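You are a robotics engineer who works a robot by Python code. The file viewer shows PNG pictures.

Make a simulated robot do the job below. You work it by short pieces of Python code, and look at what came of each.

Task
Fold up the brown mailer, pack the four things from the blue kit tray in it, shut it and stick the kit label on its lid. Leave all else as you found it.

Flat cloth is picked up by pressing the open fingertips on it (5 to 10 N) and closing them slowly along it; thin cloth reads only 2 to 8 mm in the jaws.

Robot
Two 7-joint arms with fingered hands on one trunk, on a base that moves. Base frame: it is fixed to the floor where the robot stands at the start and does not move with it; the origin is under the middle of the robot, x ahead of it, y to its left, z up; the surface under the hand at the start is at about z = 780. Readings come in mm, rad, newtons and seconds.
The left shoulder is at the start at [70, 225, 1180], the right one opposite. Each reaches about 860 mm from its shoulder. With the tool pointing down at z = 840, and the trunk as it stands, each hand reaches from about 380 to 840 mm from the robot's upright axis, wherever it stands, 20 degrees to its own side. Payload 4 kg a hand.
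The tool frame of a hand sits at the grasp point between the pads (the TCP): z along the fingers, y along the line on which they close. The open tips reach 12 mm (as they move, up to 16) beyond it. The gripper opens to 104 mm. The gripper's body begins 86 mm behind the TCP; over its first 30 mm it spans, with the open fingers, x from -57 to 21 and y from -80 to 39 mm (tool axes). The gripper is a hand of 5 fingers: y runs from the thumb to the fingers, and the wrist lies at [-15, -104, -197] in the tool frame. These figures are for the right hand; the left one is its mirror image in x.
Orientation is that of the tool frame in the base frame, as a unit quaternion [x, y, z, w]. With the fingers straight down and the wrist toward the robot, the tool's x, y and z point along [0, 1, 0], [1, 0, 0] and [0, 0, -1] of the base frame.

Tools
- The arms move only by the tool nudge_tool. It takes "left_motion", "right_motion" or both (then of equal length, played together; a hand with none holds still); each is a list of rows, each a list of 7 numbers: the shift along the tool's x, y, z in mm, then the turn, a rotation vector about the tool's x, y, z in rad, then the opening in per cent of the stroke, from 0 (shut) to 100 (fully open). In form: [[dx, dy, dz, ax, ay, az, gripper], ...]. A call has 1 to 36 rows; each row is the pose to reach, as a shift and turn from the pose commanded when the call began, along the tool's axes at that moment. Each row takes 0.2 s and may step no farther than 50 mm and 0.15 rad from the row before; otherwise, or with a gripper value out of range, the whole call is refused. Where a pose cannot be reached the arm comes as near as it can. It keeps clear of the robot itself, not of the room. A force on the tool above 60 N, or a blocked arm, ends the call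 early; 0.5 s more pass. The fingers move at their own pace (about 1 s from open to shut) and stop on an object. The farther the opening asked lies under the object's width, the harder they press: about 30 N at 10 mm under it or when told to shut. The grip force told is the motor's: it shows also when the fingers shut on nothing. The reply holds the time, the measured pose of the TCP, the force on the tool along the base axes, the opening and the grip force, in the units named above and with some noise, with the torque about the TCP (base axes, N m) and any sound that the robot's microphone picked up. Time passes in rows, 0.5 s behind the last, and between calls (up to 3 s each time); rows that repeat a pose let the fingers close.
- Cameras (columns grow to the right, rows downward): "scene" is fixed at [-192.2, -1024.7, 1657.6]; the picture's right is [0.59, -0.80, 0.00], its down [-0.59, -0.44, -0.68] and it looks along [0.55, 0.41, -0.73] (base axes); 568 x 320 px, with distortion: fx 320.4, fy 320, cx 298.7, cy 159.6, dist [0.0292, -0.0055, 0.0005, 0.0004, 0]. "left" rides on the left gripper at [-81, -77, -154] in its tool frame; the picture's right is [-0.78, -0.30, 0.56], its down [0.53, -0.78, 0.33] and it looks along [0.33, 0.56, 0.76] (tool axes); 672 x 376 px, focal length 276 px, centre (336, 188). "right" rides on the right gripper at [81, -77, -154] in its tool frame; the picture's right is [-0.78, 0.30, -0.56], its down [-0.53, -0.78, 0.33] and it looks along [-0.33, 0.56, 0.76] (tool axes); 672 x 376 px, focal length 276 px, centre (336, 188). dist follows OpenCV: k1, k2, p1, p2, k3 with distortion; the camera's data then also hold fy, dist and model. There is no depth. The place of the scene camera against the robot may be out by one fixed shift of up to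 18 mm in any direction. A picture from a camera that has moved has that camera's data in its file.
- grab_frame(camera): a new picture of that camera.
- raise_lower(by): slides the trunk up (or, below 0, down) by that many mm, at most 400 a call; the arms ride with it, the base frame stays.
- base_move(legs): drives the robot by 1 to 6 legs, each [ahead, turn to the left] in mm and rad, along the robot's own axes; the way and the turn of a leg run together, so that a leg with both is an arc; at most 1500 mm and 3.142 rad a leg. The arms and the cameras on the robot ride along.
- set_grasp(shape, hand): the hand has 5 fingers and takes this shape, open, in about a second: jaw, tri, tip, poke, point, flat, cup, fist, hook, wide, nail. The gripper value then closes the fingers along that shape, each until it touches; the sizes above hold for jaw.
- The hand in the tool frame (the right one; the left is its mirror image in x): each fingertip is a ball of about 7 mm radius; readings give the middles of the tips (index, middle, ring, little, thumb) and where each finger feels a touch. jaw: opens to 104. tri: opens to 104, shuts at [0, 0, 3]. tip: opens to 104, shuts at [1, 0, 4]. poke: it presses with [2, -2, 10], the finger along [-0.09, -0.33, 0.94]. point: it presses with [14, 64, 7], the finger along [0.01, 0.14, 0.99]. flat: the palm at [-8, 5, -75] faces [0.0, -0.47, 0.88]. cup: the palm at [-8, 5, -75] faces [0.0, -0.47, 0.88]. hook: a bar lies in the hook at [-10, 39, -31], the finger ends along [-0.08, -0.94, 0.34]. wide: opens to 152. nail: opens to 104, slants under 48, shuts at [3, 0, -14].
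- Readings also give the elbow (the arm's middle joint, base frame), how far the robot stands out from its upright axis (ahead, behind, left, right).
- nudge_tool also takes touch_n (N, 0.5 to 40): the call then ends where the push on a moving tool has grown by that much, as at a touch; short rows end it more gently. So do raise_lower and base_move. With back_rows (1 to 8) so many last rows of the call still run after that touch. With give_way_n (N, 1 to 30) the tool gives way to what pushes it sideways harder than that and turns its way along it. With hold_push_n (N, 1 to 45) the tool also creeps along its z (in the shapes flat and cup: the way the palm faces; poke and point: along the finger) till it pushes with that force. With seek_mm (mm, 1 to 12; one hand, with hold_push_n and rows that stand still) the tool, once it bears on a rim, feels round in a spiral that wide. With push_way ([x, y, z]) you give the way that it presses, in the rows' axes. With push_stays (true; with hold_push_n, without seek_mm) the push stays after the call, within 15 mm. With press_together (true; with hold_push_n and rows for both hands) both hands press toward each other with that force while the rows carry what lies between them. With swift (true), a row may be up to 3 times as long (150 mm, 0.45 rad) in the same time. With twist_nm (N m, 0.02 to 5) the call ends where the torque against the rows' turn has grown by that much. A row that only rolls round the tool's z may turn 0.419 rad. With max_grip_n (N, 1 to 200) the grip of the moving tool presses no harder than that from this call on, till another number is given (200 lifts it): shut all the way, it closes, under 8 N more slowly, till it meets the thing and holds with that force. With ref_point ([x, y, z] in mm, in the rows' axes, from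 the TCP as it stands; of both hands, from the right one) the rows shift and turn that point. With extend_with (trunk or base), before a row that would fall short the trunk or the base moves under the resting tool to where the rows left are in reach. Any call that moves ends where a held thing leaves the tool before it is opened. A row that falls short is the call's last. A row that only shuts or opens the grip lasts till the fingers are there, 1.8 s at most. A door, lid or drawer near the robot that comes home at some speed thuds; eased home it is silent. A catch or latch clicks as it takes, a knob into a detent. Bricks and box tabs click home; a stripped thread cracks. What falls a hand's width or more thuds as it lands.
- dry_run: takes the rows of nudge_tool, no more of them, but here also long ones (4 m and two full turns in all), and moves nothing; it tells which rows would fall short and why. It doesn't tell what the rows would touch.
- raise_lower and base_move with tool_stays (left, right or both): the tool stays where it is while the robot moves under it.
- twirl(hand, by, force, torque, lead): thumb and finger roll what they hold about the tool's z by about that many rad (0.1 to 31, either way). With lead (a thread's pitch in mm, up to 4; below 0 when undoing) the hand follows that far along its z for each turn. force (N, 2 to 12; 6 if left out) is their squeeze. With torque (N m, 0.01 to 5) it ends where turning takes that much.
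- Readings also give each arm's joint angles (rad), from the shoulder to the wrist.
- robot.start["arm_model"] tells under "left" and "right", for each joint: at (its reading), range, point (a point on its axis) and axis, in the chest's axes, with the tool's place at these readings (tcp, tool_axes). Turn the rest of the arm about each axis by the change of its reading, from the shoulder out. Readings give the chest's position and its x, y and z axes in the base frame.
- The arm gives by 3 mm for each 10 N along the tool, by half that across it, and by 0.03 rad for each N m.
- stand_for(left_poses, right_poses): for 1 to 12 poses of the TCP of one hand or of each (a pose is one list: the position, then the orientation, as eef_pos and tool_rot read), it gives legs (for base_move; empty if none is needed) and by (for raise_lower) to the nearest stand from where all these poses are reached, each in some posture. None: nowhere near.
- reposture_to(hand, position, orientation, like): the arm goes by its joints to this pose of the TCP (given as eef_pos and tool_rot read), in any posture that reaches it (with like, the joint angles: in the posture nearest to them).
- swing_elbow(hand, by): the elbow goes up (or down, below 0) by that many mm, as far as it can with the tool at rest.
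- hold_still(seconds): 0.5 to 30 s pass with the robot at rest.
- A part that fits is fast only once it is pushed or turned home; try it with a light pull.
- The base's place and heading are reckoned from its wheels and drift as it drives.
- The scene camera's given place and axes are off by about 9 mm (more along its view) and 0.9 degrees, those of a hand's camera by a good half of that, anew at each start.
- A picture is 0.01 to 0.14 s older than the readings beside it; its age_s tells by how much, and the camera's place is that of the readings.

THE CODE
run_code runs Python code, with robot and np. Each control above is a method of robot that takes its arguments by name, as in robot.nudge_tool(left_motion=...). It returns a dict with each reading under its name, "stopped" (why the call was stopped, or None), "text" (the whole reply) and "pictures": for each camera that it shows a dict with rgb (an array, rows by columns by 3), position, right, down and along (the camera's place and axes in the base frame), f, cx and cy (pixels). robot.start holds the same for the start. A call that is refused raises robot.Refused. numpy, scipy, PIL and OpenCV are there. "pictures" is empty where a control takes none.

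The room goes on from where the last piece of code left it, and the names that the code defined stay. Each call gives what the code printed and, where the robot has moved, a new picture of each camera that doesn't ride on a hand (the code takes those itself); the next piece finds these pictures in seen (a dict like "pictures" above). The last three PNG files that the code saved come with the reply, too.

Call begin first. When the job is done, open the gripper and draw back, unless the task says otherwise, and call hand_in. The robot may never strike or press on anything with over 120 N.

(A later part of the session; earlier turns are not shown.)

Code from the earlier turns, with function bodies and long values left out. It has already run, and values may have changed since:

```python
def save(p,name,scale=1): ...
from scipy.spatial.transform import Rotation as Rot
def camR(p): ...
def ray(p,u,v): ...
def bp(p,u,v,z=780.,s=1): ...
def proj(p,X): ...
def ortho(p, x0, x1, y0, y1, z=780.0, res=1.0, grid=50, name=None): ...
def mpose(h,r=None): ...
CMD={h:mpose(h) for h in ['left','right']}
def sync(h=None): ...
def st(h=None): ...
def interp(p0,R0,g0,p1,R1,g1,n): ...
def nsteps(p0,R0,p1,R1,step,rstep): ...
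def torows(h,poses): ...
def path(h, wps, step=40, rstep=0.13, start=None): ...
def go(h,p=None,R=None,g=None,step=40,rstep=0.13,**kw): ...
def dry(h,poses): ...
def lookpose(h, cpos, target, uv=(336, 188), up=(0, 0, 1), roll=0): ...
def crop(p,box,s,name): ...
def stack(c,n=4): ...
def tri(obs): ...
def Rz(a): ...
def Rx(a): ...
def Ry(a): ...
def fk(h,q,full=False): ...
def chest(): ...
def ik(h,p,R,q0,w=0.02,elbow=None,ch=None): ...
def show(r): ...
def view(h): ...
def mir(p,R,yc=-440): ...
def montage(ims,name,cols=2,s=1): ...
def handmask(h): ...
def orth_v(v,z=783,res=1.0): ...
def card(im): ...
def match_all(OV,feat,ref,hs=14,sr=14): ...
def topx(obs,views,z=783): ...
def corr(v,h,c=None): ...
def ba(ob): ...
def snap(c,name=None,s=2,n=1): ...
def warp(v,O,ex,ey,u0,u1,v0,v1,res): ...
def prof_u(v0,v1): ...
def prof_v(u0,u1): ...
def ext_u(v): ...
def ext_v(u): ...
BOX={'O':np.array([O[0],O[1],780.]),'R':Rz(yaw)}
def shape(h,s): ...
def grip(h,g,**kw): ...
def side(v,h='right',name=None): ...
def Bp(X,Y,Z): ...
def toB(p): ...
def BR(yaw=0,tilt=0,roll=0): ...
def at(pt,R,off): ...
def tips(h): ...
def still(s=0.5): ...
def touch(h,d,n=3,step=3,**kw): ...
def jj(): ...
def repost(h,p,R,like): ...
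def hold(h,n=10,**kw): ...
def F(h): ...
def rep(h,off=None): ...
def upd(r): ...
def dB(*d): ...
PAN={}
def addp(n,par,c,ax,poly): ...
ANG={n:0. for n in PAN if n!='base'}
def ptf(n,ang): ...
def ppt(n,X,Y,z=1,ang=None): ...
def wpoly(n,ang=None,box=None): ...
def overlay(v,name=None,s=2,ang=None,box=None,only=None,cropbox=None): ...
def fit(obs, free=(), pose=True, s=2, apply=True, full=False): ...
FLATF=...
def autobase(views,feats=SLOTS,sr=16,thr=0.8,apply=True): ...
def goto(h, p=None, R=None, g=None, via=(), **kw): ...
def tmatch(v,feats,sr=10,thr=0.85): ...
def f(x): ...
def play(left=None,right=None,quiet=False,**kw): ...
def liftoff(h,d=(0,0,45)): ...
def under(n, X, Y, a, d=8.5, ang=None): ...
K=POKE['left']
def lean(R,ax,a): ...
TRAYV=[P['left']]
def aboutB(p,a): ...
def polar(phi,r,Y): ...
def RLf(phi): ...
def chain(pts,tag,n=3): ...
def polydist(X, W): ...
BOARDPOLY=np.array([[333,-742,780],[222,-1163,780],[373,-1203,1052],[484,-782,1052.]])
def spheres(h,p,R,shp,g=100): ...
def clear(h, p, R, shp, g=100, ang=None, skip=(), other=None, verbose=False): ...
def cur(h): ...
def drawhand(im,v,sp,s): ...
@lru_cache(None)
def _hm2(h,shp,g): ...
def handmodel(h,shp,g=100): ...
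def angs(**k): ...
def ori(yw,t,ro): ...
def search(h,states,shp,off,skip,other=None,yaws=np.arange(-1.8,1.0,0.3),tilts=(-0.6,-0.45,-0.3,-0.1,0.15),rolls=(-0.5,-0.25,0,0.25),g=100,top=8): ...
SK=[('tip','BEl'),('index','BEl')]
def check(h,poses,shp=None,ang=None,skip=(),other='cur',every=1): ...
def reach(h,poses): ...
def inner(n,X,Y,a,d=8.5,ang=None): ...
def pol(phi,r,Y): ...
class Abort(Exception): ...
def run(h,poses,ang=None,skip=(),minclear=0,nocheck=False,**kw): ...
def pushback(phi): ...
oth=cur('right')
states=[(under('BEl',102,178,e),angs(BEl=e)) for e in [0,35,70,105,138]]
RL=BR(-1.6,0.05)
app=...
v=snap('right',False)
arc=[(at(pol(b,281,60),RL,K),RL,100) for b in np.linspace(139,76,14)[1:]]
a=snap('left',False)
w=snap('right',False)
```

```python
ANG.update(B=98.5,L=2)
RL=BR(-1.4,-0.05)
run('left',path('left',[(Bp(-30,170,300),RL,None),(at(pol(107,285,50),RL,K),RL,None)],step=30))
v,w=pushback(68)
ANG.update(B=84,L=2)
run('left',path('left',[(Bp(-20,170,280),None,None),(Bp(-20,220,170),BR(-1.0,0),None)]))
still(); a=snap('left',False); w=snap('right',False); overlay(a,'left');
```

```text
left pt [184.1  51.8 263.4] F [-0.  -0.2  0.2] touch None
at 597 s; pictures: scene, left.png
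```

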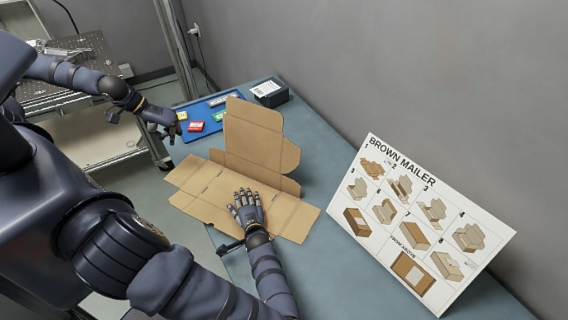

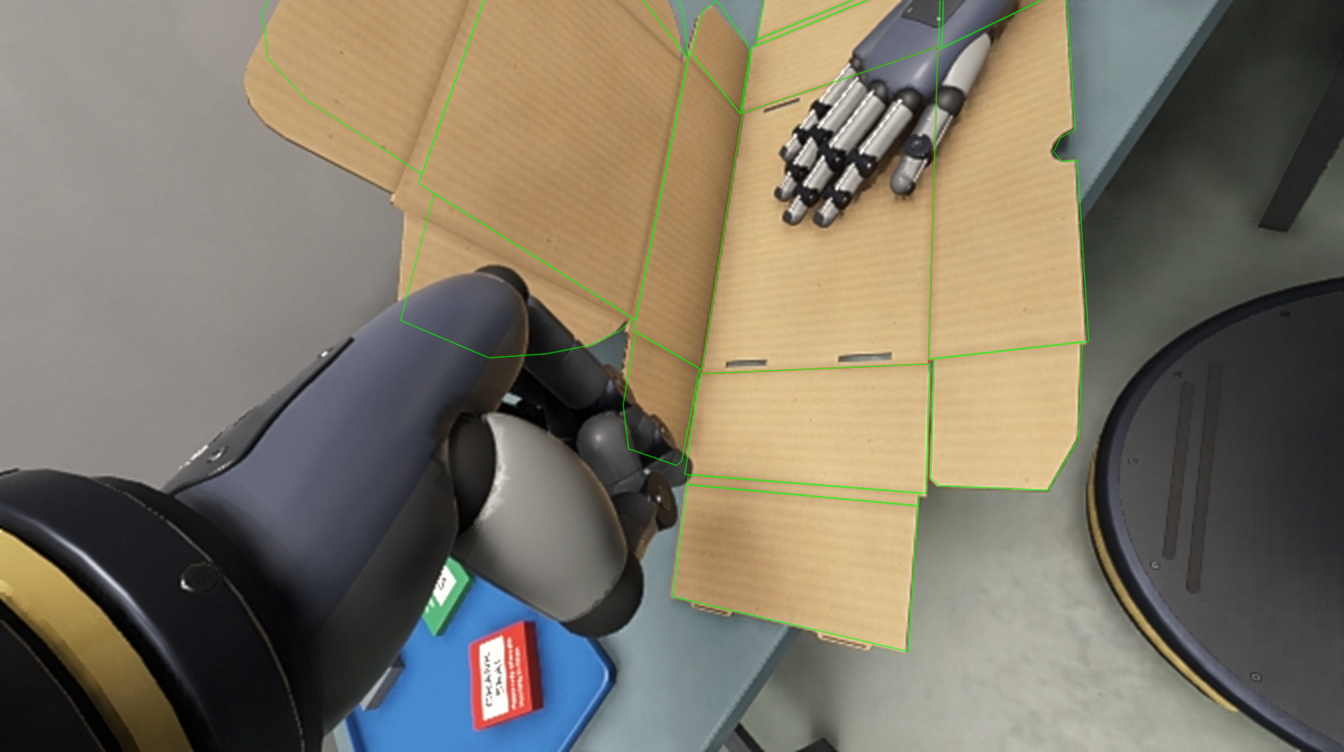

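```python
fit([(a,'L',303.5,110,391,203),(a,'B',152.5,117.5,629,332),(a,'B',152.5,-117.5,686,57)],['B','L'],pose=False)
def sweep(h,poses,fmax=5,chunk=3,off=None,verbose=True):
    t=reach(h,poses)
    if 'every row is in reach' not in t: raise Abort(t)
    log=[]
    for i in range(0,len(poses),chunk):
        seg=poses[i:i+chunk]; r=play(**{h:seg+[seg[-1]]*2})
        f=F(h); log.append(f.round(1).tolist())
        if r['bad'] or np.linalg.norm(f)>fmax:
            print(log); rep(h,off); raise Abort(f'at {i+len(seg)} of {len(poses)} F={f}')
    if verbose: print(log); rep(h,off)
RL=BR(0.7,-0.52,-0.5)
c0=under('BEl',100,178,0)
app=path('left',[(at(c0+dB(0,70,110),RL,K),RL,None),(at(c0+dB(15,45,10),RL,K),RL,None),(at(c0+dB(8,0,0),RL,K),RL,None)],step=30)
print(check('left',app,skip=SK),reach('left',app))
X,r_,T=spheres('left',*app[-1][:2],'poke'); print([(t,(X[T==t][:,2]-r_[T==t]).min().round()-780, X[T==t][(X[T==t][:,2]).argmin()].round()) for t in set(T)])
```

```text
d [-0.  0.  0. -0.  0.  0.] yaw 7.8 {'B': np.float64(80.3), 'L': np.float64(-4.2)} res [ 0.3  0.2 -0.5 -0.4 -0.7 -1.6]
(4, 18, ('BEl', 4, 'mid')) every row is in reach
[(np.str_('mid'), np.float64(38.0), array([ 258., -265.,  826.])), (np.str_('cuff'), np.float64(62.0), array([ 140., -306.,  878.])), (np.str_('tip'), np.float64(14.0), array([ 285., -276.,  802.])), (np.str_('index'), np.float64(31.0), array([ 283., -270.,  819.])), (np.str_('ring'), np.float64(36.0), array([ 245., -253.,  824.])), (np.str_('thumb'), np.float64(30.0), array([ 258., -290.,  818.])), (np.str_('wrist'), np.float64(66.0), array([  86., -330.,  896.])), (np.str_('cam'), np.float64(107.0), array([ 147., -336.,  897.])), (np.str_('little'), np.float64(38.0), array([ 229., -244.,  825.])), (np.str_('palm'), np.float64(70.0), array([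 217., -228.,  864.]))]
at 597 s; pictures: scene
```

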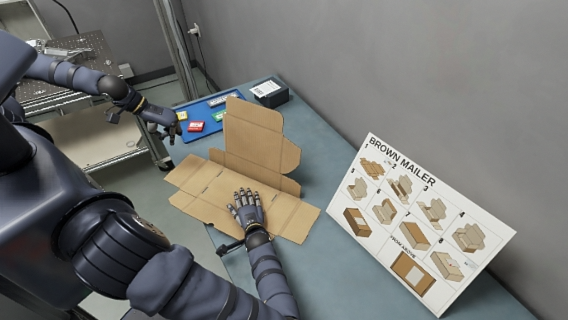

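```python
es=np.linspace(0,138,24)
arc=[(at(under('BEl',100,178,e,ang=angs(B=83)),RL,K),RL,100) for e in es]
print(check('left',arc,ang=[angs(BEl=e) for e in es],skip=SK),reach('left',app+arc))
run('left',app,skip=SK)
sweep('left',arc[:9],fmax=4.5,chunk=2,off=K)
ANG['BEl']=48
overlay(snap('left',False),'left');overlay(snap('right',False),'right');
```

```text
(7, 0, ('BEl', 7, 'mid')) every row is in reach
[[-0.7, 5.8, 2.5]]
left pt [ 82.9 180.5  23.1] F [-0.7  5.8  2.5] touch [[-8.9, 6.3, -38.2], None, None, None, None]
Traceback (most recent call last):
  File "code78", line 6, in <module>
    sweep('left',arc[:9],fmax=4.5,chunk=2,off=K)
    ~~~~~^^^^^^^^^^^^^^^^^^^^^^^^^^^^^^^^^^^^^^^
  File "code77", line 11, in sweep
    print(log); rep(h,off); raise Abort(f'at {i+len(seg)} of {len(poses)} F={f}')
                            ^^^^^^^^^^^^^^^^^^^^^^^^^^^^^^^^^^^^^^^^^^^^^^^^^^^^^
Abort: at 2 of 9 F=[-0.7  5.8  2.5]
at 602 s; pictures: scene
```

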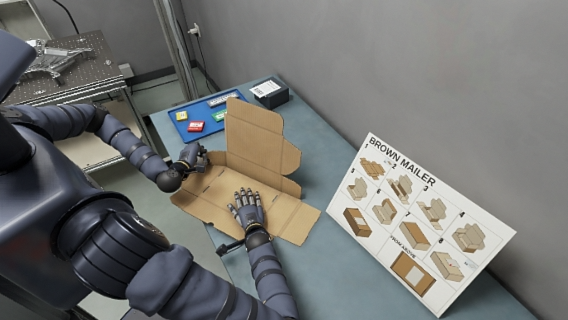

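```python
ANG['BEl']=6
p,R=mpose('left'); print(toB(p+R@np.array([-8.9,6.3,-38.2])),tips('left'))
overlay(snap('left',False),'left');overlay(snap('right',False),'right');
```

```text
[ 62.8 182.3  61.3] [[ 80.2 178.2  23.4]
 [ 43.2 192.1  55.6]
 [ 30.2 203.5  53.6]
 [ 20.3 215.1  53.4]
 [ 52.8 179.2  56.9]]
at 602 s; pictures: left.png, right.png
```

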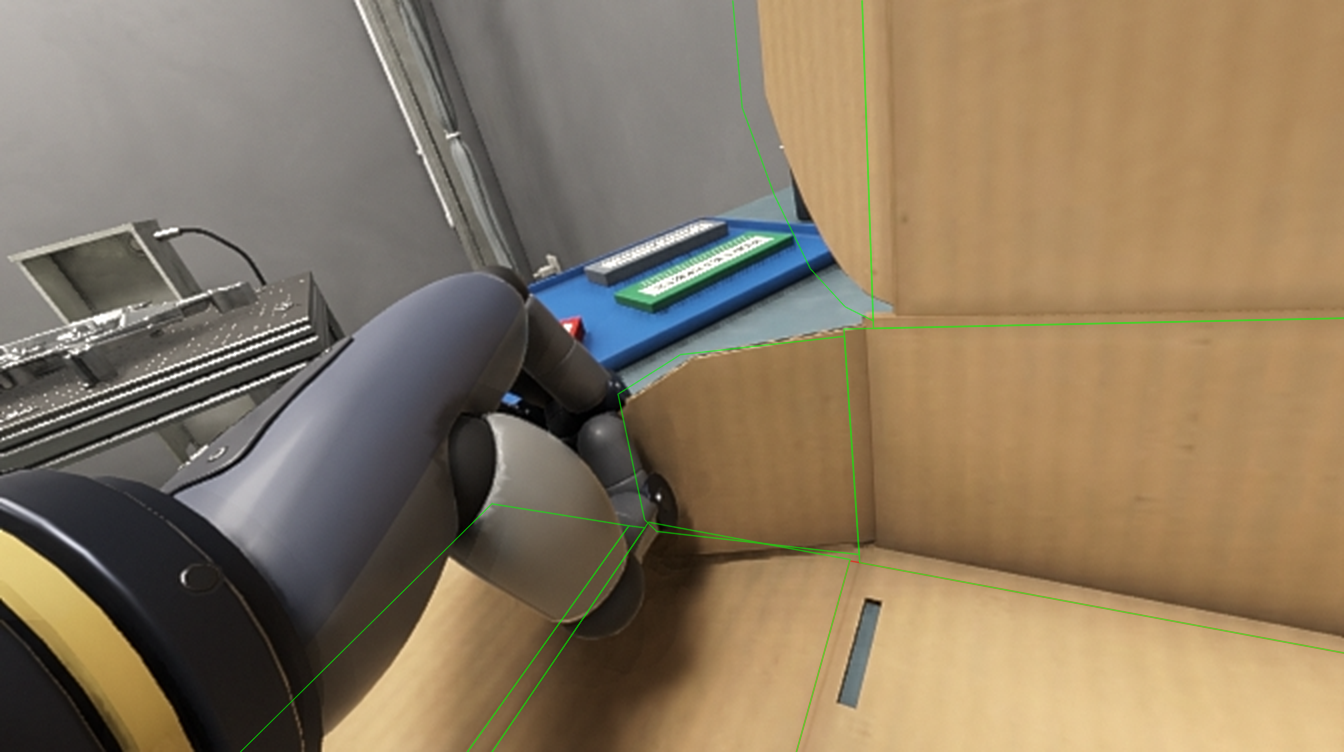

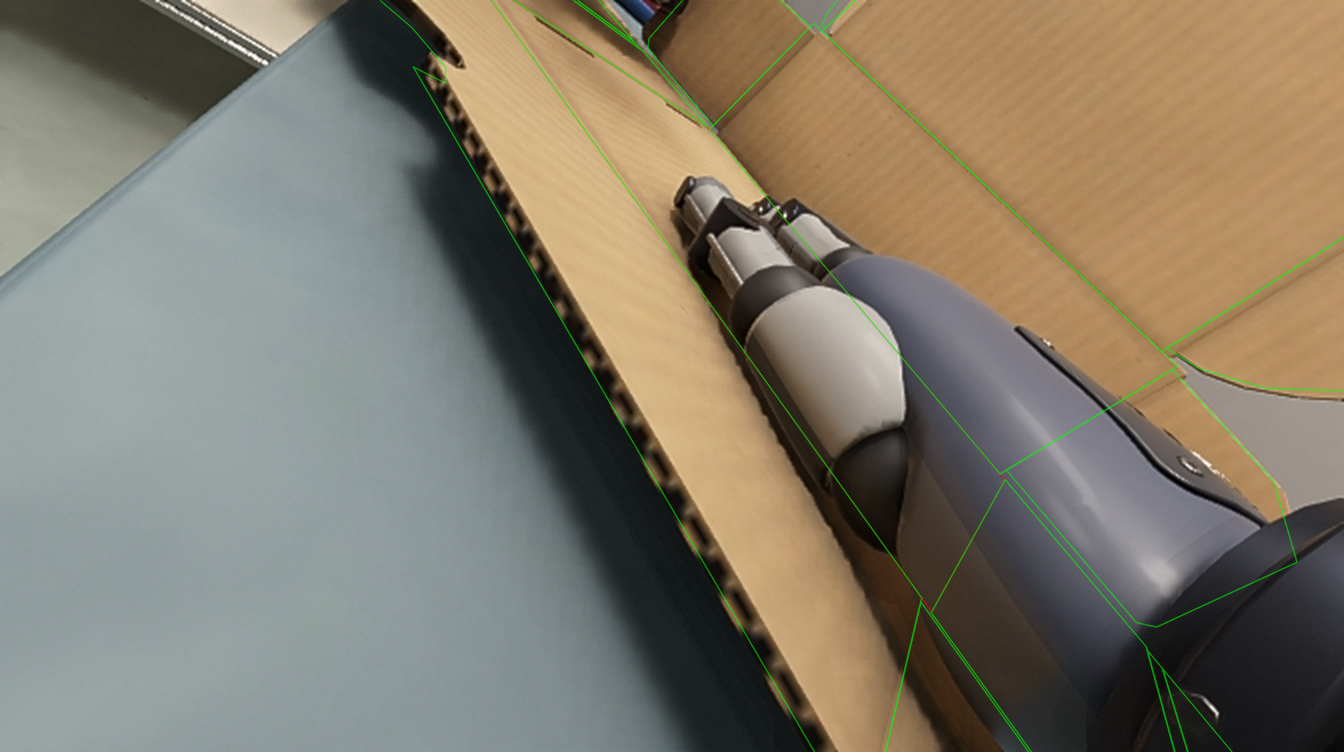

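```python
play(left=path('left',[(CMD['left'][0]+dB(8,8,0),None,None),(CMD['left'][0]+dB(10,45,10),None,None),(CMD['left'][0]+dB(0,70,100),None,None)],step=15))
BOX['O']=Bp(0,-2,0); ANG['BEl']=3
def clear(h,p,R,shp,g=100,ang=None,skip=(),other=None,verbose=False):
    X,r,T=spheres(h,p,R,shp,g); res={}
    def adj(d,n):
        for s in skip:
            if s[1]==n or s[1]=='*': d[T==s[0]]+=(s[2] if len(s)>2 else 99)
        i=d.argmin(); res[n]=(d[i],T[i])
    for n in PAN: adj(polydist(X,wpoly(n,ang))-r-1,n)
    adj(X[:,2]-780-r,'table'); adj(polydist(X,BOARDPOLY)-r-10,'board')
    if other is not None:
        X2,r2,T2=other; d=np.linalg.norm(X[:,None]-X2,axis=2)-r[:,None]-r2-8; i,j=np.unravel_index(d.argmin(),d.shape); res['other']=(d[i,j],T[i]+'/'+T2[j])
    o=sorted(res.items(),key=lambda kv:kv[1][0])
    if verbose: return [(k,round(float(a)),str(b)) for k,(a,b) in o[:4]]
    return o[0][1][0]
SK=[('tip','BEl'),('index','BEl',8)]
oth=cur('right')
states=[(under('BEl',112,180,e,ang=angs(B=85)),angs(BEl=e,B=85)) for e in [0,35,70,105,138]]
res=search('left',states,'poke',K,SK,oth,yaws=np.arange(-2.4,2.5,0.3),tilts=(-0.6,-0.45,-0.3,0,0.3,0.6),rolls=(-0.5,-0.25,0,0.25,0.5))
```

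```text
(0.3, -0.45, -0.5) [8, 8, 10, 13, 11]
(-0.0, -0.6, -0.5) [7, 10, 13, 13, 11]
(-0.0, -0.45, -0.5) [9, 8, 13, 12, 7]
(0.6, -0.3, -0.5) [8, 7, 6, 12, 12]
(0.6, -0.45, -0.5) [6, 10, 8, 13, 13]
(-0.3, -0.6, -0.25) [6, 8, 9, 9, 6]
(0.3, -0.3, -0.5) [7, 6, 8, 14, 10]
(0.9, -0.3, -0.5) [6, 8, 6, 8, 14]
 state 0 [((-1.5, -0.3, -0.5), 12), ((-1.5, -0.45, -0.5), 12), ((-1.2, -0.6, -0.5), 12), ((-1.5, -0.6, -0.5), 12)]
 state 1 [((1.8, 0.6, 0.5), 14), ((2.1, 0.6, 0.5), 13), ((-0.9, -0.3, -0.5), 12), ((-0.6, -0.45, -0.5), 12)]
 state 2 [((2.4, 0.6, 0.5), 15), ((-0.0, -0.45, -0.5), 13), ((-0.3, -0.3, -0.5), 13), ((-0.0, -0.6, -0.5), 13)]
 state 3 [((0.6, -0.6, -0.5), 14), ((0.3, -0.3, -0.5), 14), ((0.3, -0.45, -0.5), 13), ((0.3, -0.6, -0.5), 13)]
 state 4 [((-2.4, 0.6, 0.5), 16), ((0.9, -0.3, -0.5), 14), ((1.2, -0.6, -0.5), 14), ((0.9, -0.45, -0.5), 14)]
at 605 s; pictures: scene
```

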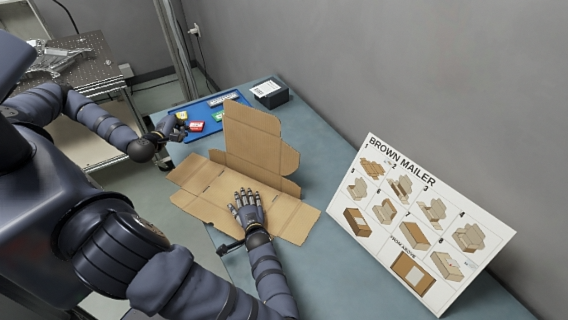

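```python
def pnormal(n,ang=None):
    R,t=ptf(n,ang or ANG); return BOX['R']@R[:,2]     # points to the inner side
def clear(h,p,R,shp,g=100,ang=None,skip=(),other=None,verbose=False):
    X,r,T=spheres(h,p,R,shp,g); res={}
    def adj(d,n):
        for s in skip:
            if s[1]==n or s[1]=='*':
                if s[0] in('outer','inner'):
                    hh=(X-wpoly(n,ang)[0])@pnormal(n,ang)*(-1 if s[0]=='outer' else 1); d[hh>r-0.5]+=20
                else: d[T==s[0]]+=(s[2] if len(s)>2 else 99)
        i=d.argmin(); res[n]=(d[i],T[i])
    for n in PAN: adj(polydist(X,wpoly(n,ang))-r-1,n)
    adj(X[:,2]-780-r,'table'); adj(polydist(X,BOARDPOLY)-r-10,'board')
    if other is not None:
        X2,r2,T2=other; d=np.linalg.norm(X[:,None]-X2,axis=2)-r[:,None]-r2-8; i,j=np.unravel_index(d.argmin(),d.shape); res['other']=(d[i,j],T[i]+'/'+T2[j])
    o=sorted(res.items(),key=lambda kv:kv[1][0])
    if verbose: return [(k,round(float(a)),str(b)) for k,(a,b) in o[:4]]
    return o[0][1][0]
def dp(res,cap=16,wrot=6):
    keys=list(res); C=np.array([res[k] for k in keys]); Q=np.array([Rot.from_matrix(BR(*k)).as_quat() for k in keys])
    D=2*np.arccos(np.clip(np.abs(Q@Q.T),0,1)); cost=np.maximum(cap-C,0)**2/4
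    acc=cost[:,0].copy(); back=[]
    for i in range(1,C.shape[1]):
        M=acc[:,None]+wrot*D**2*4; j=M.argmin(0); back.append(j); acc=M.min(0)+cost[:,i]
    k=acc.argmin(); out=[k]
    for j in back[::-1]: k=j[k]; out.append(k)
    out=out[::-1]; return [keys[k] for k in out],[round(C[k,i]) for i,k in enumerate(out)]
SK=[('outer','BEl')]
EE=[0,25,50,80,110,138]
states=[(under('BEl',108,178,e,ang=angs(B=85)),angs(BEl=e,B=85)) for e in EE]
res=search('left',states,'poke',K,SK,oth,yaws=np.arange(-2.1,0.7,0.3),tilts=(-0.7,-0.55,-0.4,-0.2),rolls=(-0.6,-0.3,0,0.3,0.6),top=4)
print(dp(res))
```

```text
(-0.3, -0.55, -0.6) [9, 8, 20, 20, 20, 13]
(0.3, -0.4, -0.6) [7, 7, 6, 20, 20, 20]
(0.0, -0.55, -0.6) [6, 8, 10, 20, 20, 20]
(0.0, -0.4, -0.6) [8, 6, 8, 20, 20, 20]
 state 0 [((-1.8, -0.7, -0.6), 20), ((-1.8, -0.7, -0.3), 20), ((-1.5, -0.7, -0.6), 20), ((-1.5, -0.7, -0.3), 20)]
 state 1 [((-1.8, -0.7, -0.3), 20), ((-1.5, -0.7, -0.6), 20), ((-1.5, -0.7, -0.3), 20), ((-1.5, -0.55, -0.6), 20)]
 state 2 [((-1.5, -0.7, -0.6), 20), ((-1.5, -0.7, -0.3), 20), ((-1.2, -0.7, -0.6), 20), ((-1.2, -0.7, -0.3), 20)]
 state 3 [((-2.1, -0.7, 0.6), 20), ((-1.5, -0.7, -0.3), 20), ((-1.2, -0.7, -0.6), 20), ((-1.2, -0.7, -0.3), 20)]
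 state 4 [((-2.1, -0.7, 0.6), 20), ((-2.1, -0.55, 0.6), 20), ((-1.8, -0.7, 0.3), 20), ((-1.8, -0.7, 0.6), 20)]
 state 5 [((-2.1, -0.55, 0.6), 20), ((-2.1, -0.4, 0.6), 20), ((-2.1, -0.2, 0.6), 20), ((-1.8, -0.7, 0.6), 20)]
([(-1.5, -0.7, -0.3), (-1.5, -0.7, -0.3), (-1.5, -0.7, -0.3), (-1.5, -0.7, 0), (-1.5, -0.7, 0.3), (-1.5, -0.7, 0.3)], [20, 20, 20, 20, 20, 20])
at 605 s; pictures: none, as the robot has not moved
```

```python
t0,t1=TRAYV
def tri2(obs,s=2): return tri([(v,(u+.5)/s-.5,(w+.5)/s-.5) for v,u,w in obs])
print('tray',bp(t0,150,118,790,2),bp(t0,800,352,790,2),bp(t1,592,330,790,2),bp(t1,1147,162,790,2))
print('disp bottom',tri2([(t0,886,304),(t1,1273,100)]))
TRAYPOLY=np.array([[365,75,808],[285,-145,808],[590,-250,808],[672,-30,808.]])
DISPPOLY=np.array([[660,-250,865],[700,-100,865],[840,-150,865],[790,-300,865.]])
OBST={'tray':TRAYPOLY,'disp':DISPPOLY}
_clear=clear
def clear(h,p,R,shp,g=100,ang=None,skip=(),other=None,verbose=False):
    o=_clear(h,p,R,shp,g,ang,skip,other,True) if verbose else _clear(h,p,R,shp,g,ang,skip,other,False)
    X,r,T=spheres(h,p,R,shp,g)
    for k,W in OBST.items():
        if any(s[1]==k for s in skip): continue
        Xc=X.copy(); Xc[:,2]=np.maximum(Xc[:,2],W[0,2]); d=polydist(Xc,W)-r; i=d.argmin()
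        if verbose: o=sorted(o+[(k,round(float(d[i])),str(T[i]))],key=lambda t:t[1])
        else: o=min(o,d[i])
    return o
def orient_path(keys,xs,x):
    k=[np.interp(x,xs,[kk[i] for kk in keys]) for i in range(3)]; return BR(*k)
keys=[(-1.5,-0.65,-0.35),(-1.5,-0.65,-0.35),(-1.5,-0.67,-0.3),(-1.5,-0.67,0),(-1.5,-0.67,0.25),(-1.5,-0.67,0.3)]
es=np.linspace(0,138,24)
arc=[]
for e in es:
    R=orient_path(keys,EE,e); arc.append((at(under('BEl',108,178,e,ang=angs(B=85)),R,K),R,100))
R0=arc[0][1]; c0=under('BEl',108,178,0)
app=path('left',[(Bp(20,260,150),BR(-0.6,-0.5,-0.4),None),(at(c0+dB(10,45,60),R0,K),R0,None),(at(c0+dB(12,35,5),R0,K),R0,None),(at(c0+dB(8,0,0),R0,K),R0,None)],step=30)
print(check('left',app,skip=SK),check('left',arc,ang=[angs(BEl=e,B=85) for e in es],skip=SK),reach('left',app+arc))
```

```text
tray [357.   87.2 790. ] [ 570.4 -252.6  790. ] [ 271.2 -126.5  790. ] [ 572.1 -250.8  790. ]
disp bottom (array([ 630. , -262.3,  781. ]), [array([ 0., -0.]), array([ 0., -0.])])
(22, 20, ('table', 22, 'tip')) (4, 14, ('BEl', 4, 'mid')) every row is in reach
at 605 s; pictures: scene
```

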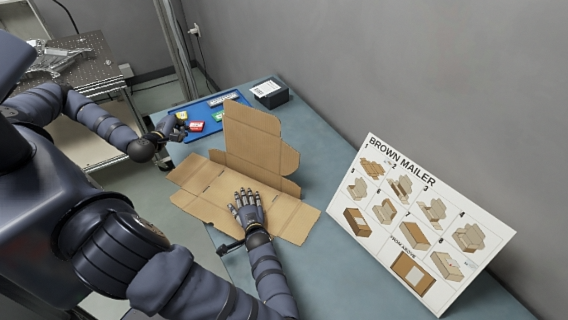

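```python
OBST['tray']=np.array([[355,92,806],[266,-128,806],[574,-257,806],[662,-37,806.]])
OBST['disp']=np.array([[625,-265,865],[680,-130,865],[810,-185,865],[755,-320,865.]])
run('left',app,skip=SK)
sweep('left',arc[:12],fmax=4.5,chunk=2,off=K)
ANG['BEl']=66
overlay(snap('left',False),'left');overlay(snap('right',False),'right');
```

```text
[[0.5, 0.2, 0.2], [0.7, 0.9, -0.1], [1.0, 0.2, -0.2], [0.6, 0.6, 0.1], [0.2, 0.4, 0.4], [0.1, 0.7, 0.1]]
left pt [ 27.4 150.   36.3] F [0.1 0.7 0.1] touch [[-7.4, -1.1, 1.9], None, None, None, None]
at 621 s; pictures: scene, left.png, right.png
```

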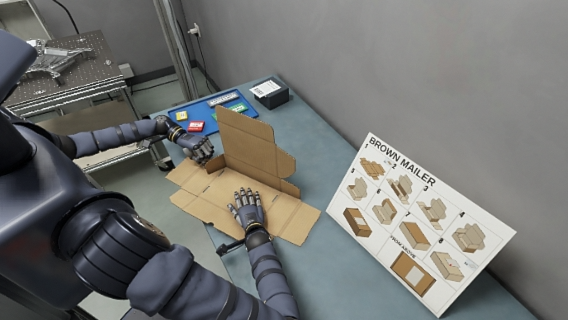

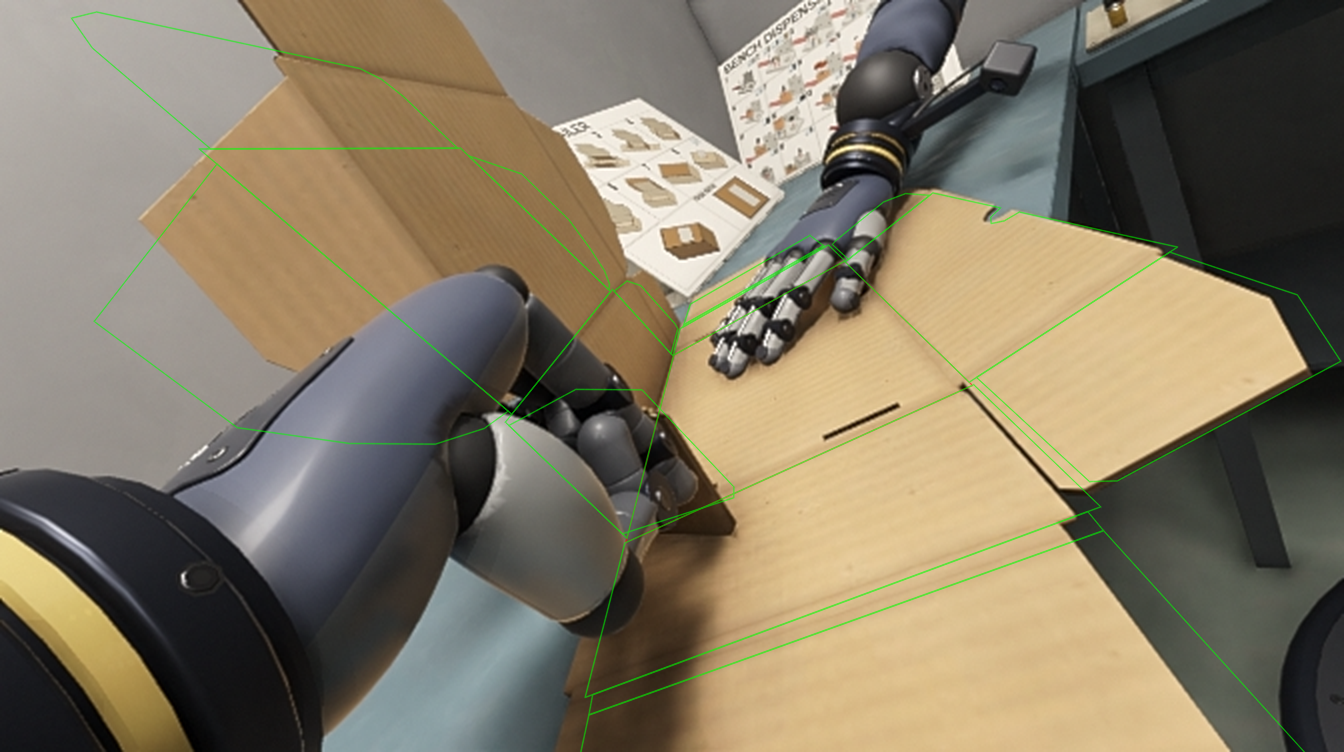

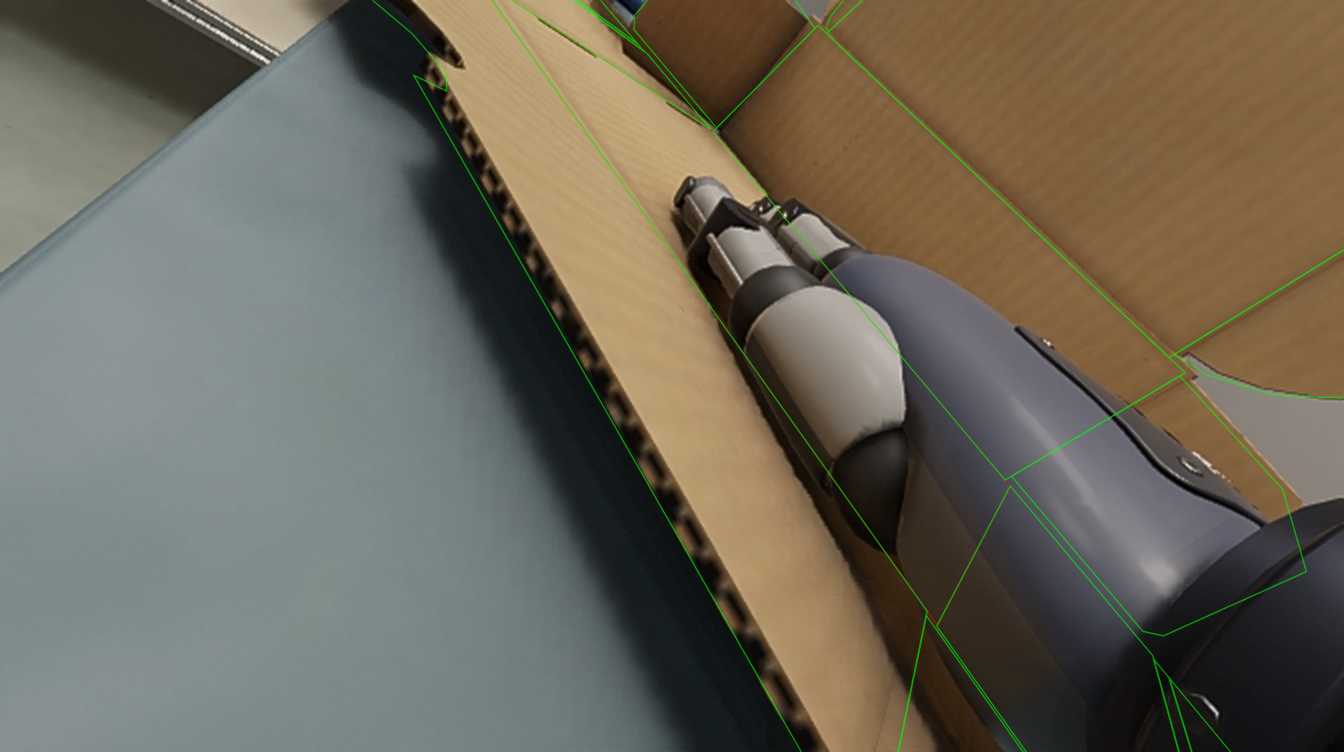

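```python
sweep('left',arc[12:],fmax=4.5,chunk=2,off=K)
ANG.update(BEl=138,B=86)
overlay(snap('right',False),'r1');
run('left',arc[::-1][1:13:2],nocheck=True)
ANG['BEl']=90
run('left',path('left',[(CMD['left'][0]+dB(-15,40,15),None,None),(Bp(-20,220,170),BR(-1.0,0),None)]),minclear=-3,skip=SK)
still(); a=snap('left',False); w=snap('right',False); overlay(a,'left');overlay(w,'right');
```

```text
[[0.2, 0.7, 0.2], [0.1, 0.6, -0.1], [-0.1, 0.6, -0.0], [-0.3, 0.4, 0.1], [-0.4, 0.6, 0.4], [-1.0, 0.4, 0.0]]
left pt [31.  78.1 36.3] F [-1.   0.4  0. ] touch [[2.1, -5.0, 8.3], None, None, None, None]
at 633 s; pictures: scene, r1.png, left.png, right.png
```

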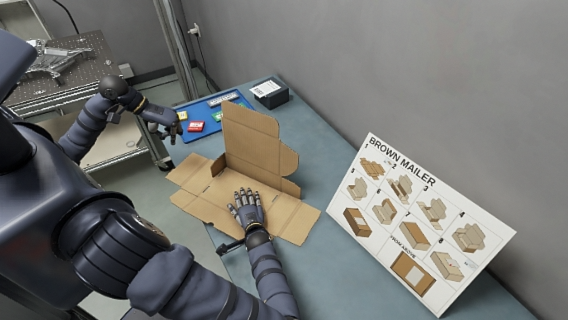

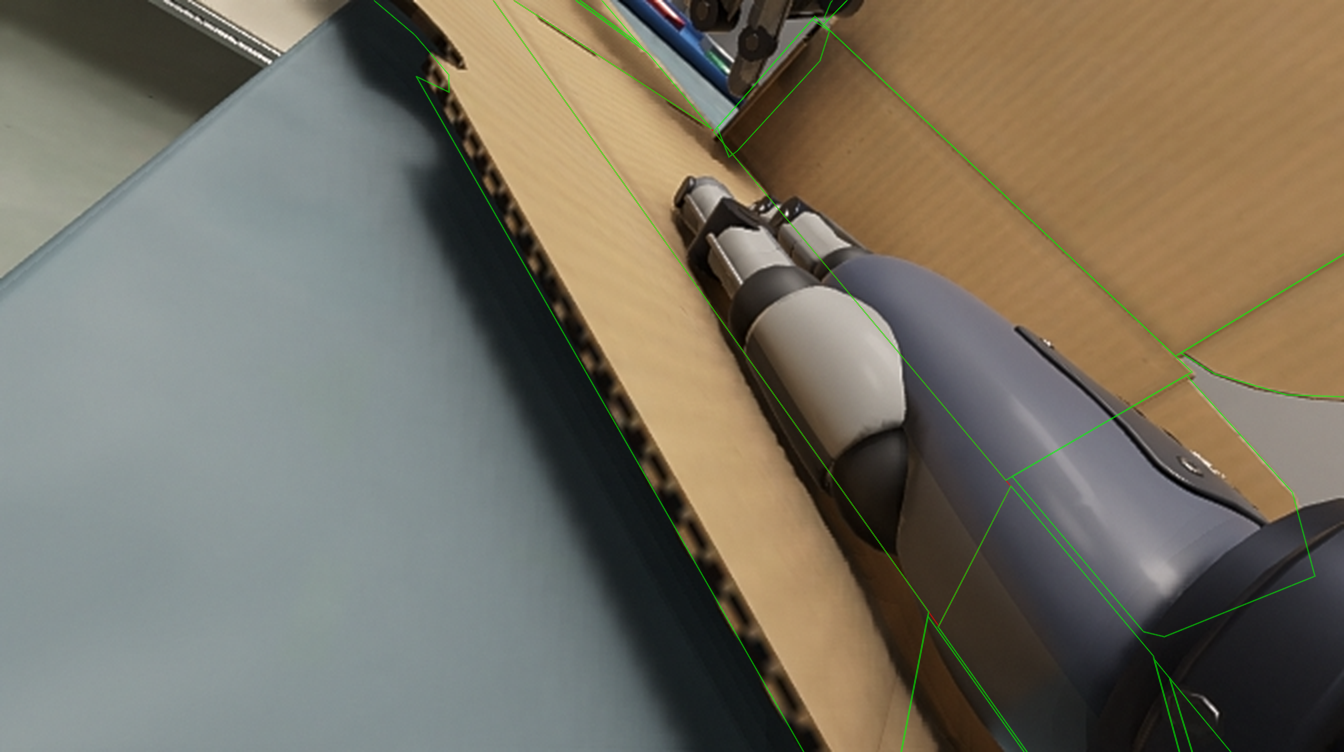

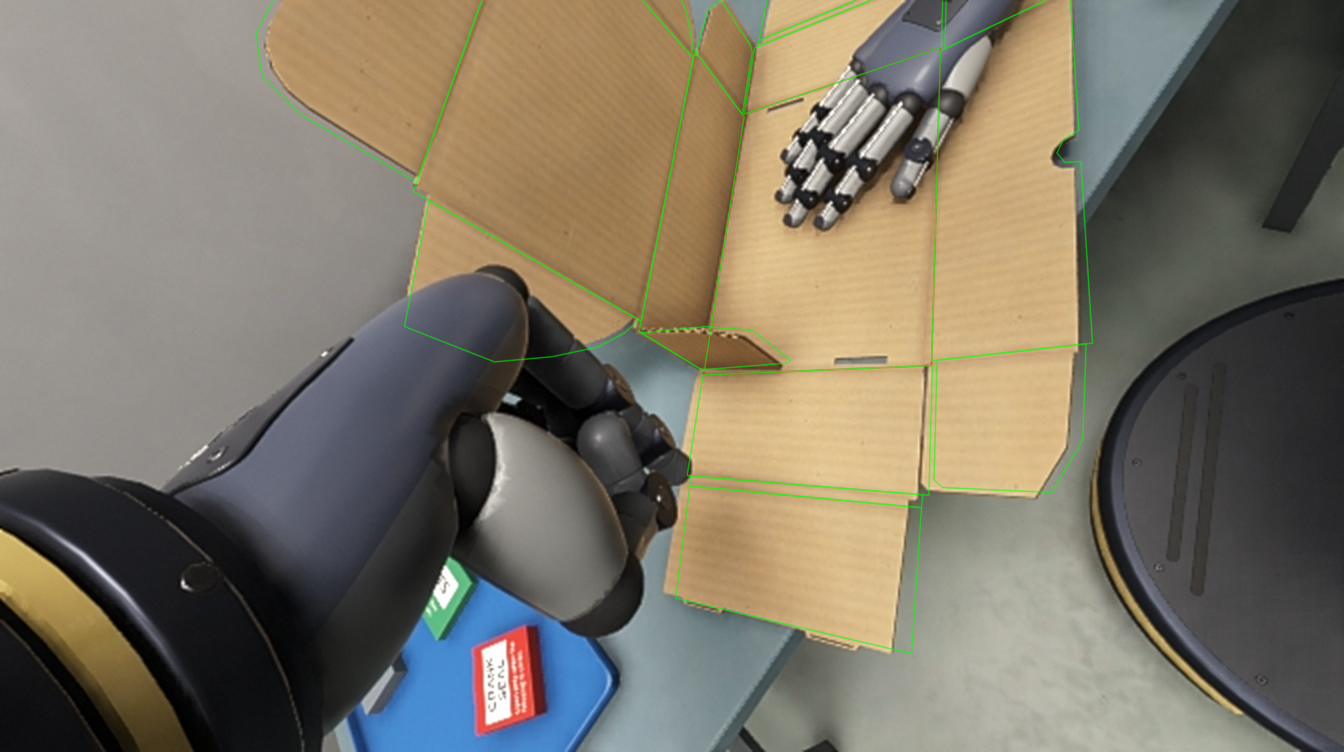

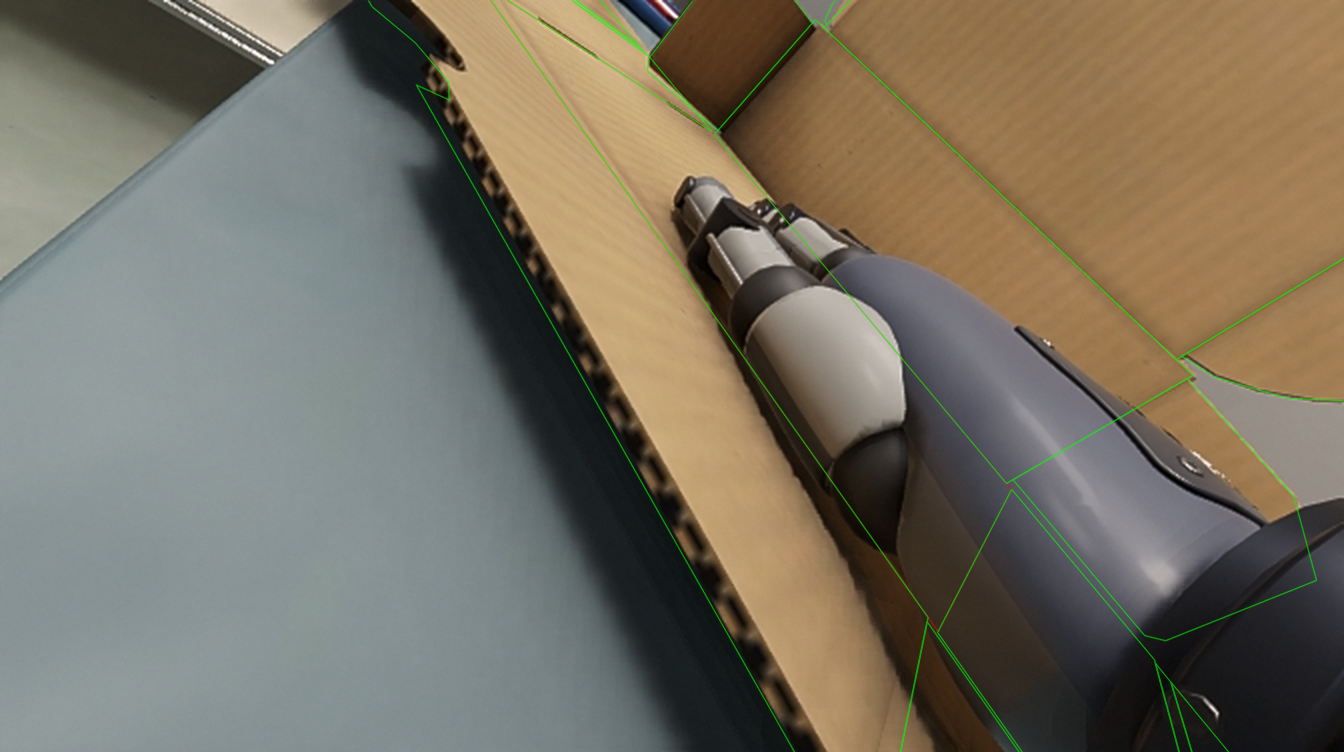

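```python
liftoff('right',(-10,-20,70))
RR=BR(1.57,0.0)
run('right',path('right',[(Bp(-20,-100,130),RR,None)]),minclear=-100)
shape('right','jaw')
run('right',path('right',[(Bp(-10,-70,110),RR,None)]))
a=snap('left',False); w=snap('right',False)
autobase([a,w],[f for f in FLATF if abs(f[0])<75 or f[0]==-79],sr=12)
overlay(a,'left');overlay(w,'right');
```

```text
WARN right off by [ -1.8  -1.6 -11.4]
n 12 shift [-4.7 -4.4] deg -1.07 res [0.6 3.2 0.4 1.4 1.4 0.1 0.9 2.1 1.6 0.5 4.4 2.6]
O [ 208.6 -472.5  780. ] yaw 6.70
at 639 s; pictures: scene, left.png, right.png
```

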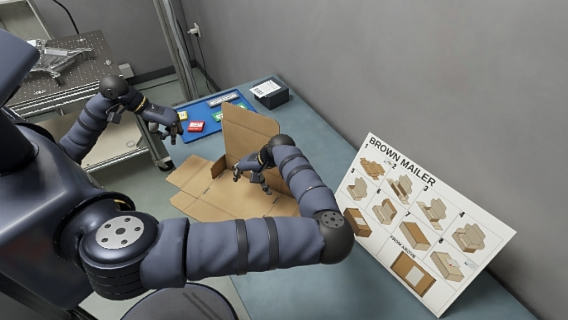

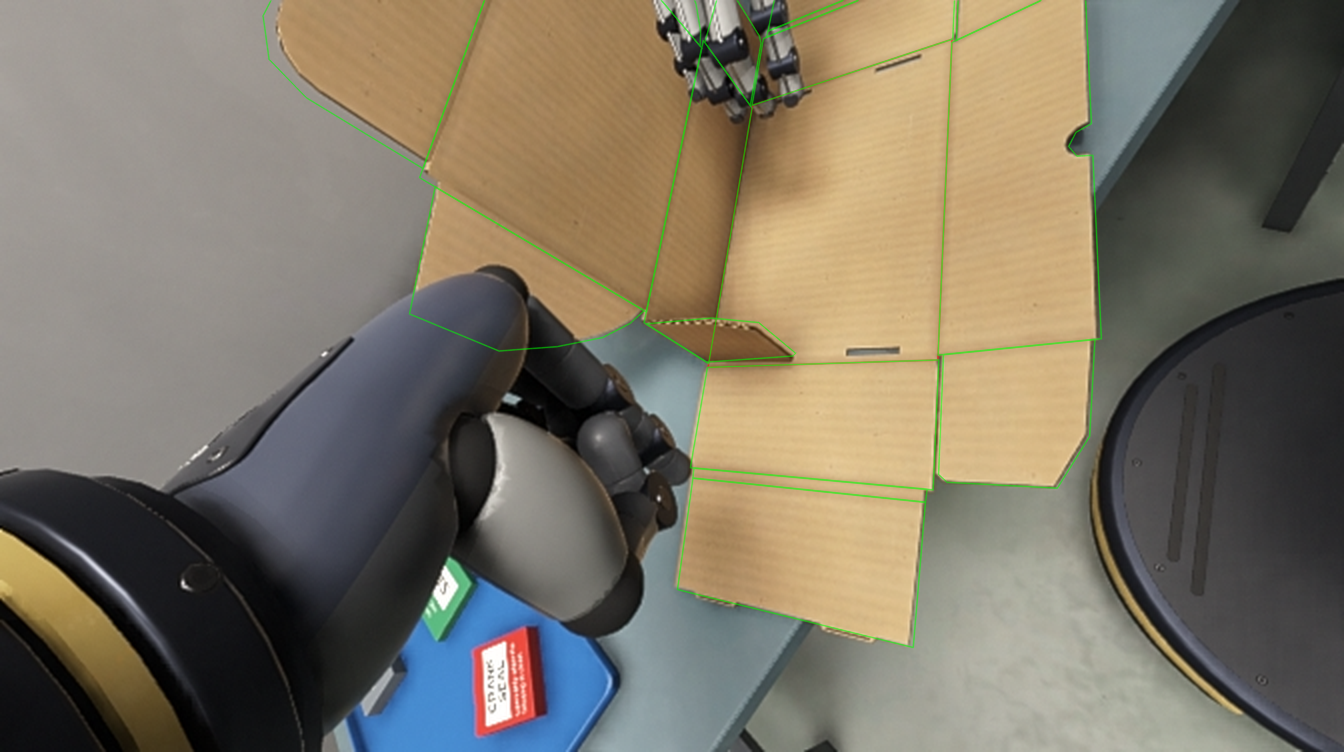

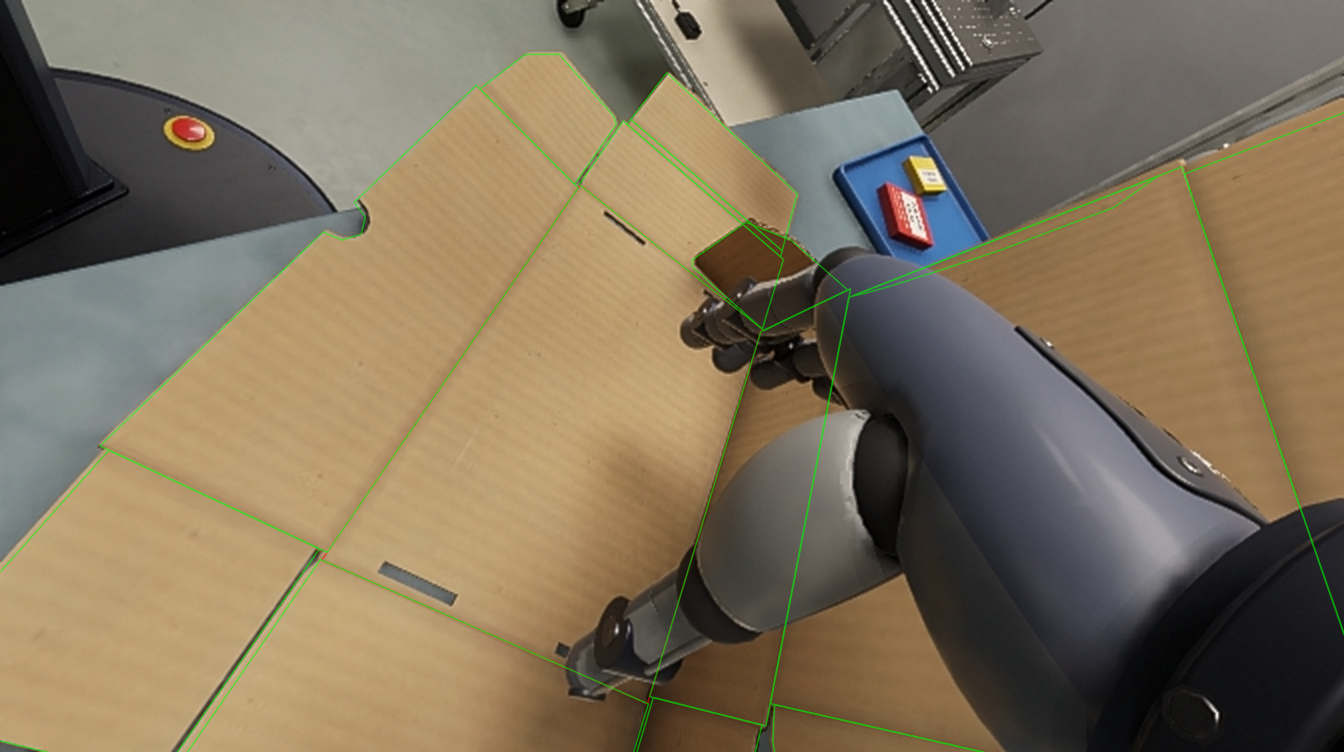

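```python
RR=BR(1.57,-0.02)
run('right',path('right',[(Bp(12,-20,80),RR,None),(Bp(12,-20,18),RR,None)]),skip=[('tip','*'),('ttip','*')])
hold('right',20); still(); rep('right')
RL=BR(-np.pi,0.6)
app=path('left',[(Bp(-130,200,150),BR(-2.2,0.4),None),(at(Bp(-178,70,60),RL,K),RL,None),(at(Bp(-175,70,-1),RL,K),RL,None),(at(Bp(-144,70,-1),RL,K),RL,None)],step=30)
fs=np.linspace(8,131,26)
arc=[(at(under('F',-141,70,f),RL,K),RL,100) for f in fs]
print(check('left',app,skip=[('outer','F'),('tip','table'),('index','table')]),check('left',arc,ang=[angs(F=f) for f in fs],skip=[('outer','F'),('tip','table')]),reach('left',app+arc))
print(clear('left',*arc[-1][:2],'poke',ang=angs(F=131),skip=[('outer','F')],other=cur('right'),verbose=True), clear('right',*mpose('right'),'jaw',ang=angs(F=131),skip=[('tip','*'),('ttip','*')],verbose=True))
```

```text
right pt [ 13.2 -18.8  12.3] F [-3.8 -6.  21.5] touch [None, [-8.6, 62.2, 12.1], None, None, [3.5, -64.4, 7.0]]
(2, 20, ('table', 2, 'mid')) (-1, 0, ('table', -1, 'index')) every row is in reach
[('F', 20, 'tip'), ('other', 33, 'tip/fing'), ('FEl', 40, 'tip'), ('base', 45, 'tip'), ('tray', 294, 'tip'), ('disp', 476, 'thumb')] [('base', 15, 'fing'), ('L', 15, 'little'), ('B', 15, 'little'), ('table', 17, 'fing'), ('tray', 273, 'little'), ('disp', 393, 'little')]
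at 644 s; pictures: scene
```

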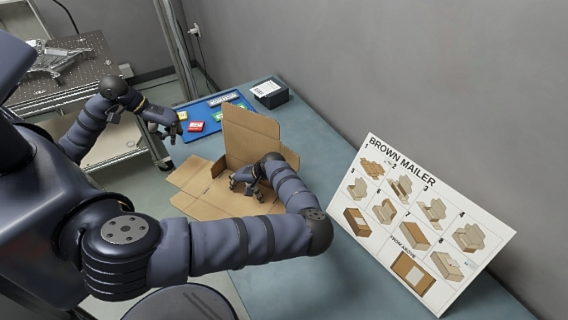

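```python
run('left',app,nocheck=True)
sweep('left',arc,fmax=8,chunk=3,off=K)
ANG['F']=128
v=snap('right',False); overlay(v,'r1')
run('left',arc[::-1][1:16:2],nocheck=True)
ANG['F']=84
run('left',path('left',[(CMD['left'][0]+dB(-25,0,40),None,None),(Bp(-130,200,150),BR(-2.2,0.4),None),(Bp(-60,220,170),BR(-1.0,0),None)]),nocheck=True)
still(); a=snap('left',False); w=snap('right',False); overlay(a,'left');overlay(w,'right');
```

```text
[[-0.0, -0.0, -0.3], [-0.2, -0.1, -2.0], [-1.4, 1.2, -2.5], [-1.8, 1.2, -4.0], [-3.3, 0.6, -3.3], [-3.2, 0.7, -0.8], [-3.7, 0.7, -1.5], [-2.8, 0.0, 2.5], [-2.7, 0.7, 3.5]]
left pt [-44.5  70.5  59. ] F [-2.7  0.7  3.5] touch [[-2.0, 2.6, 8.3], None, None, None, None]
at 676 s; pictures: scene, r1.png, left.png, right.png
```

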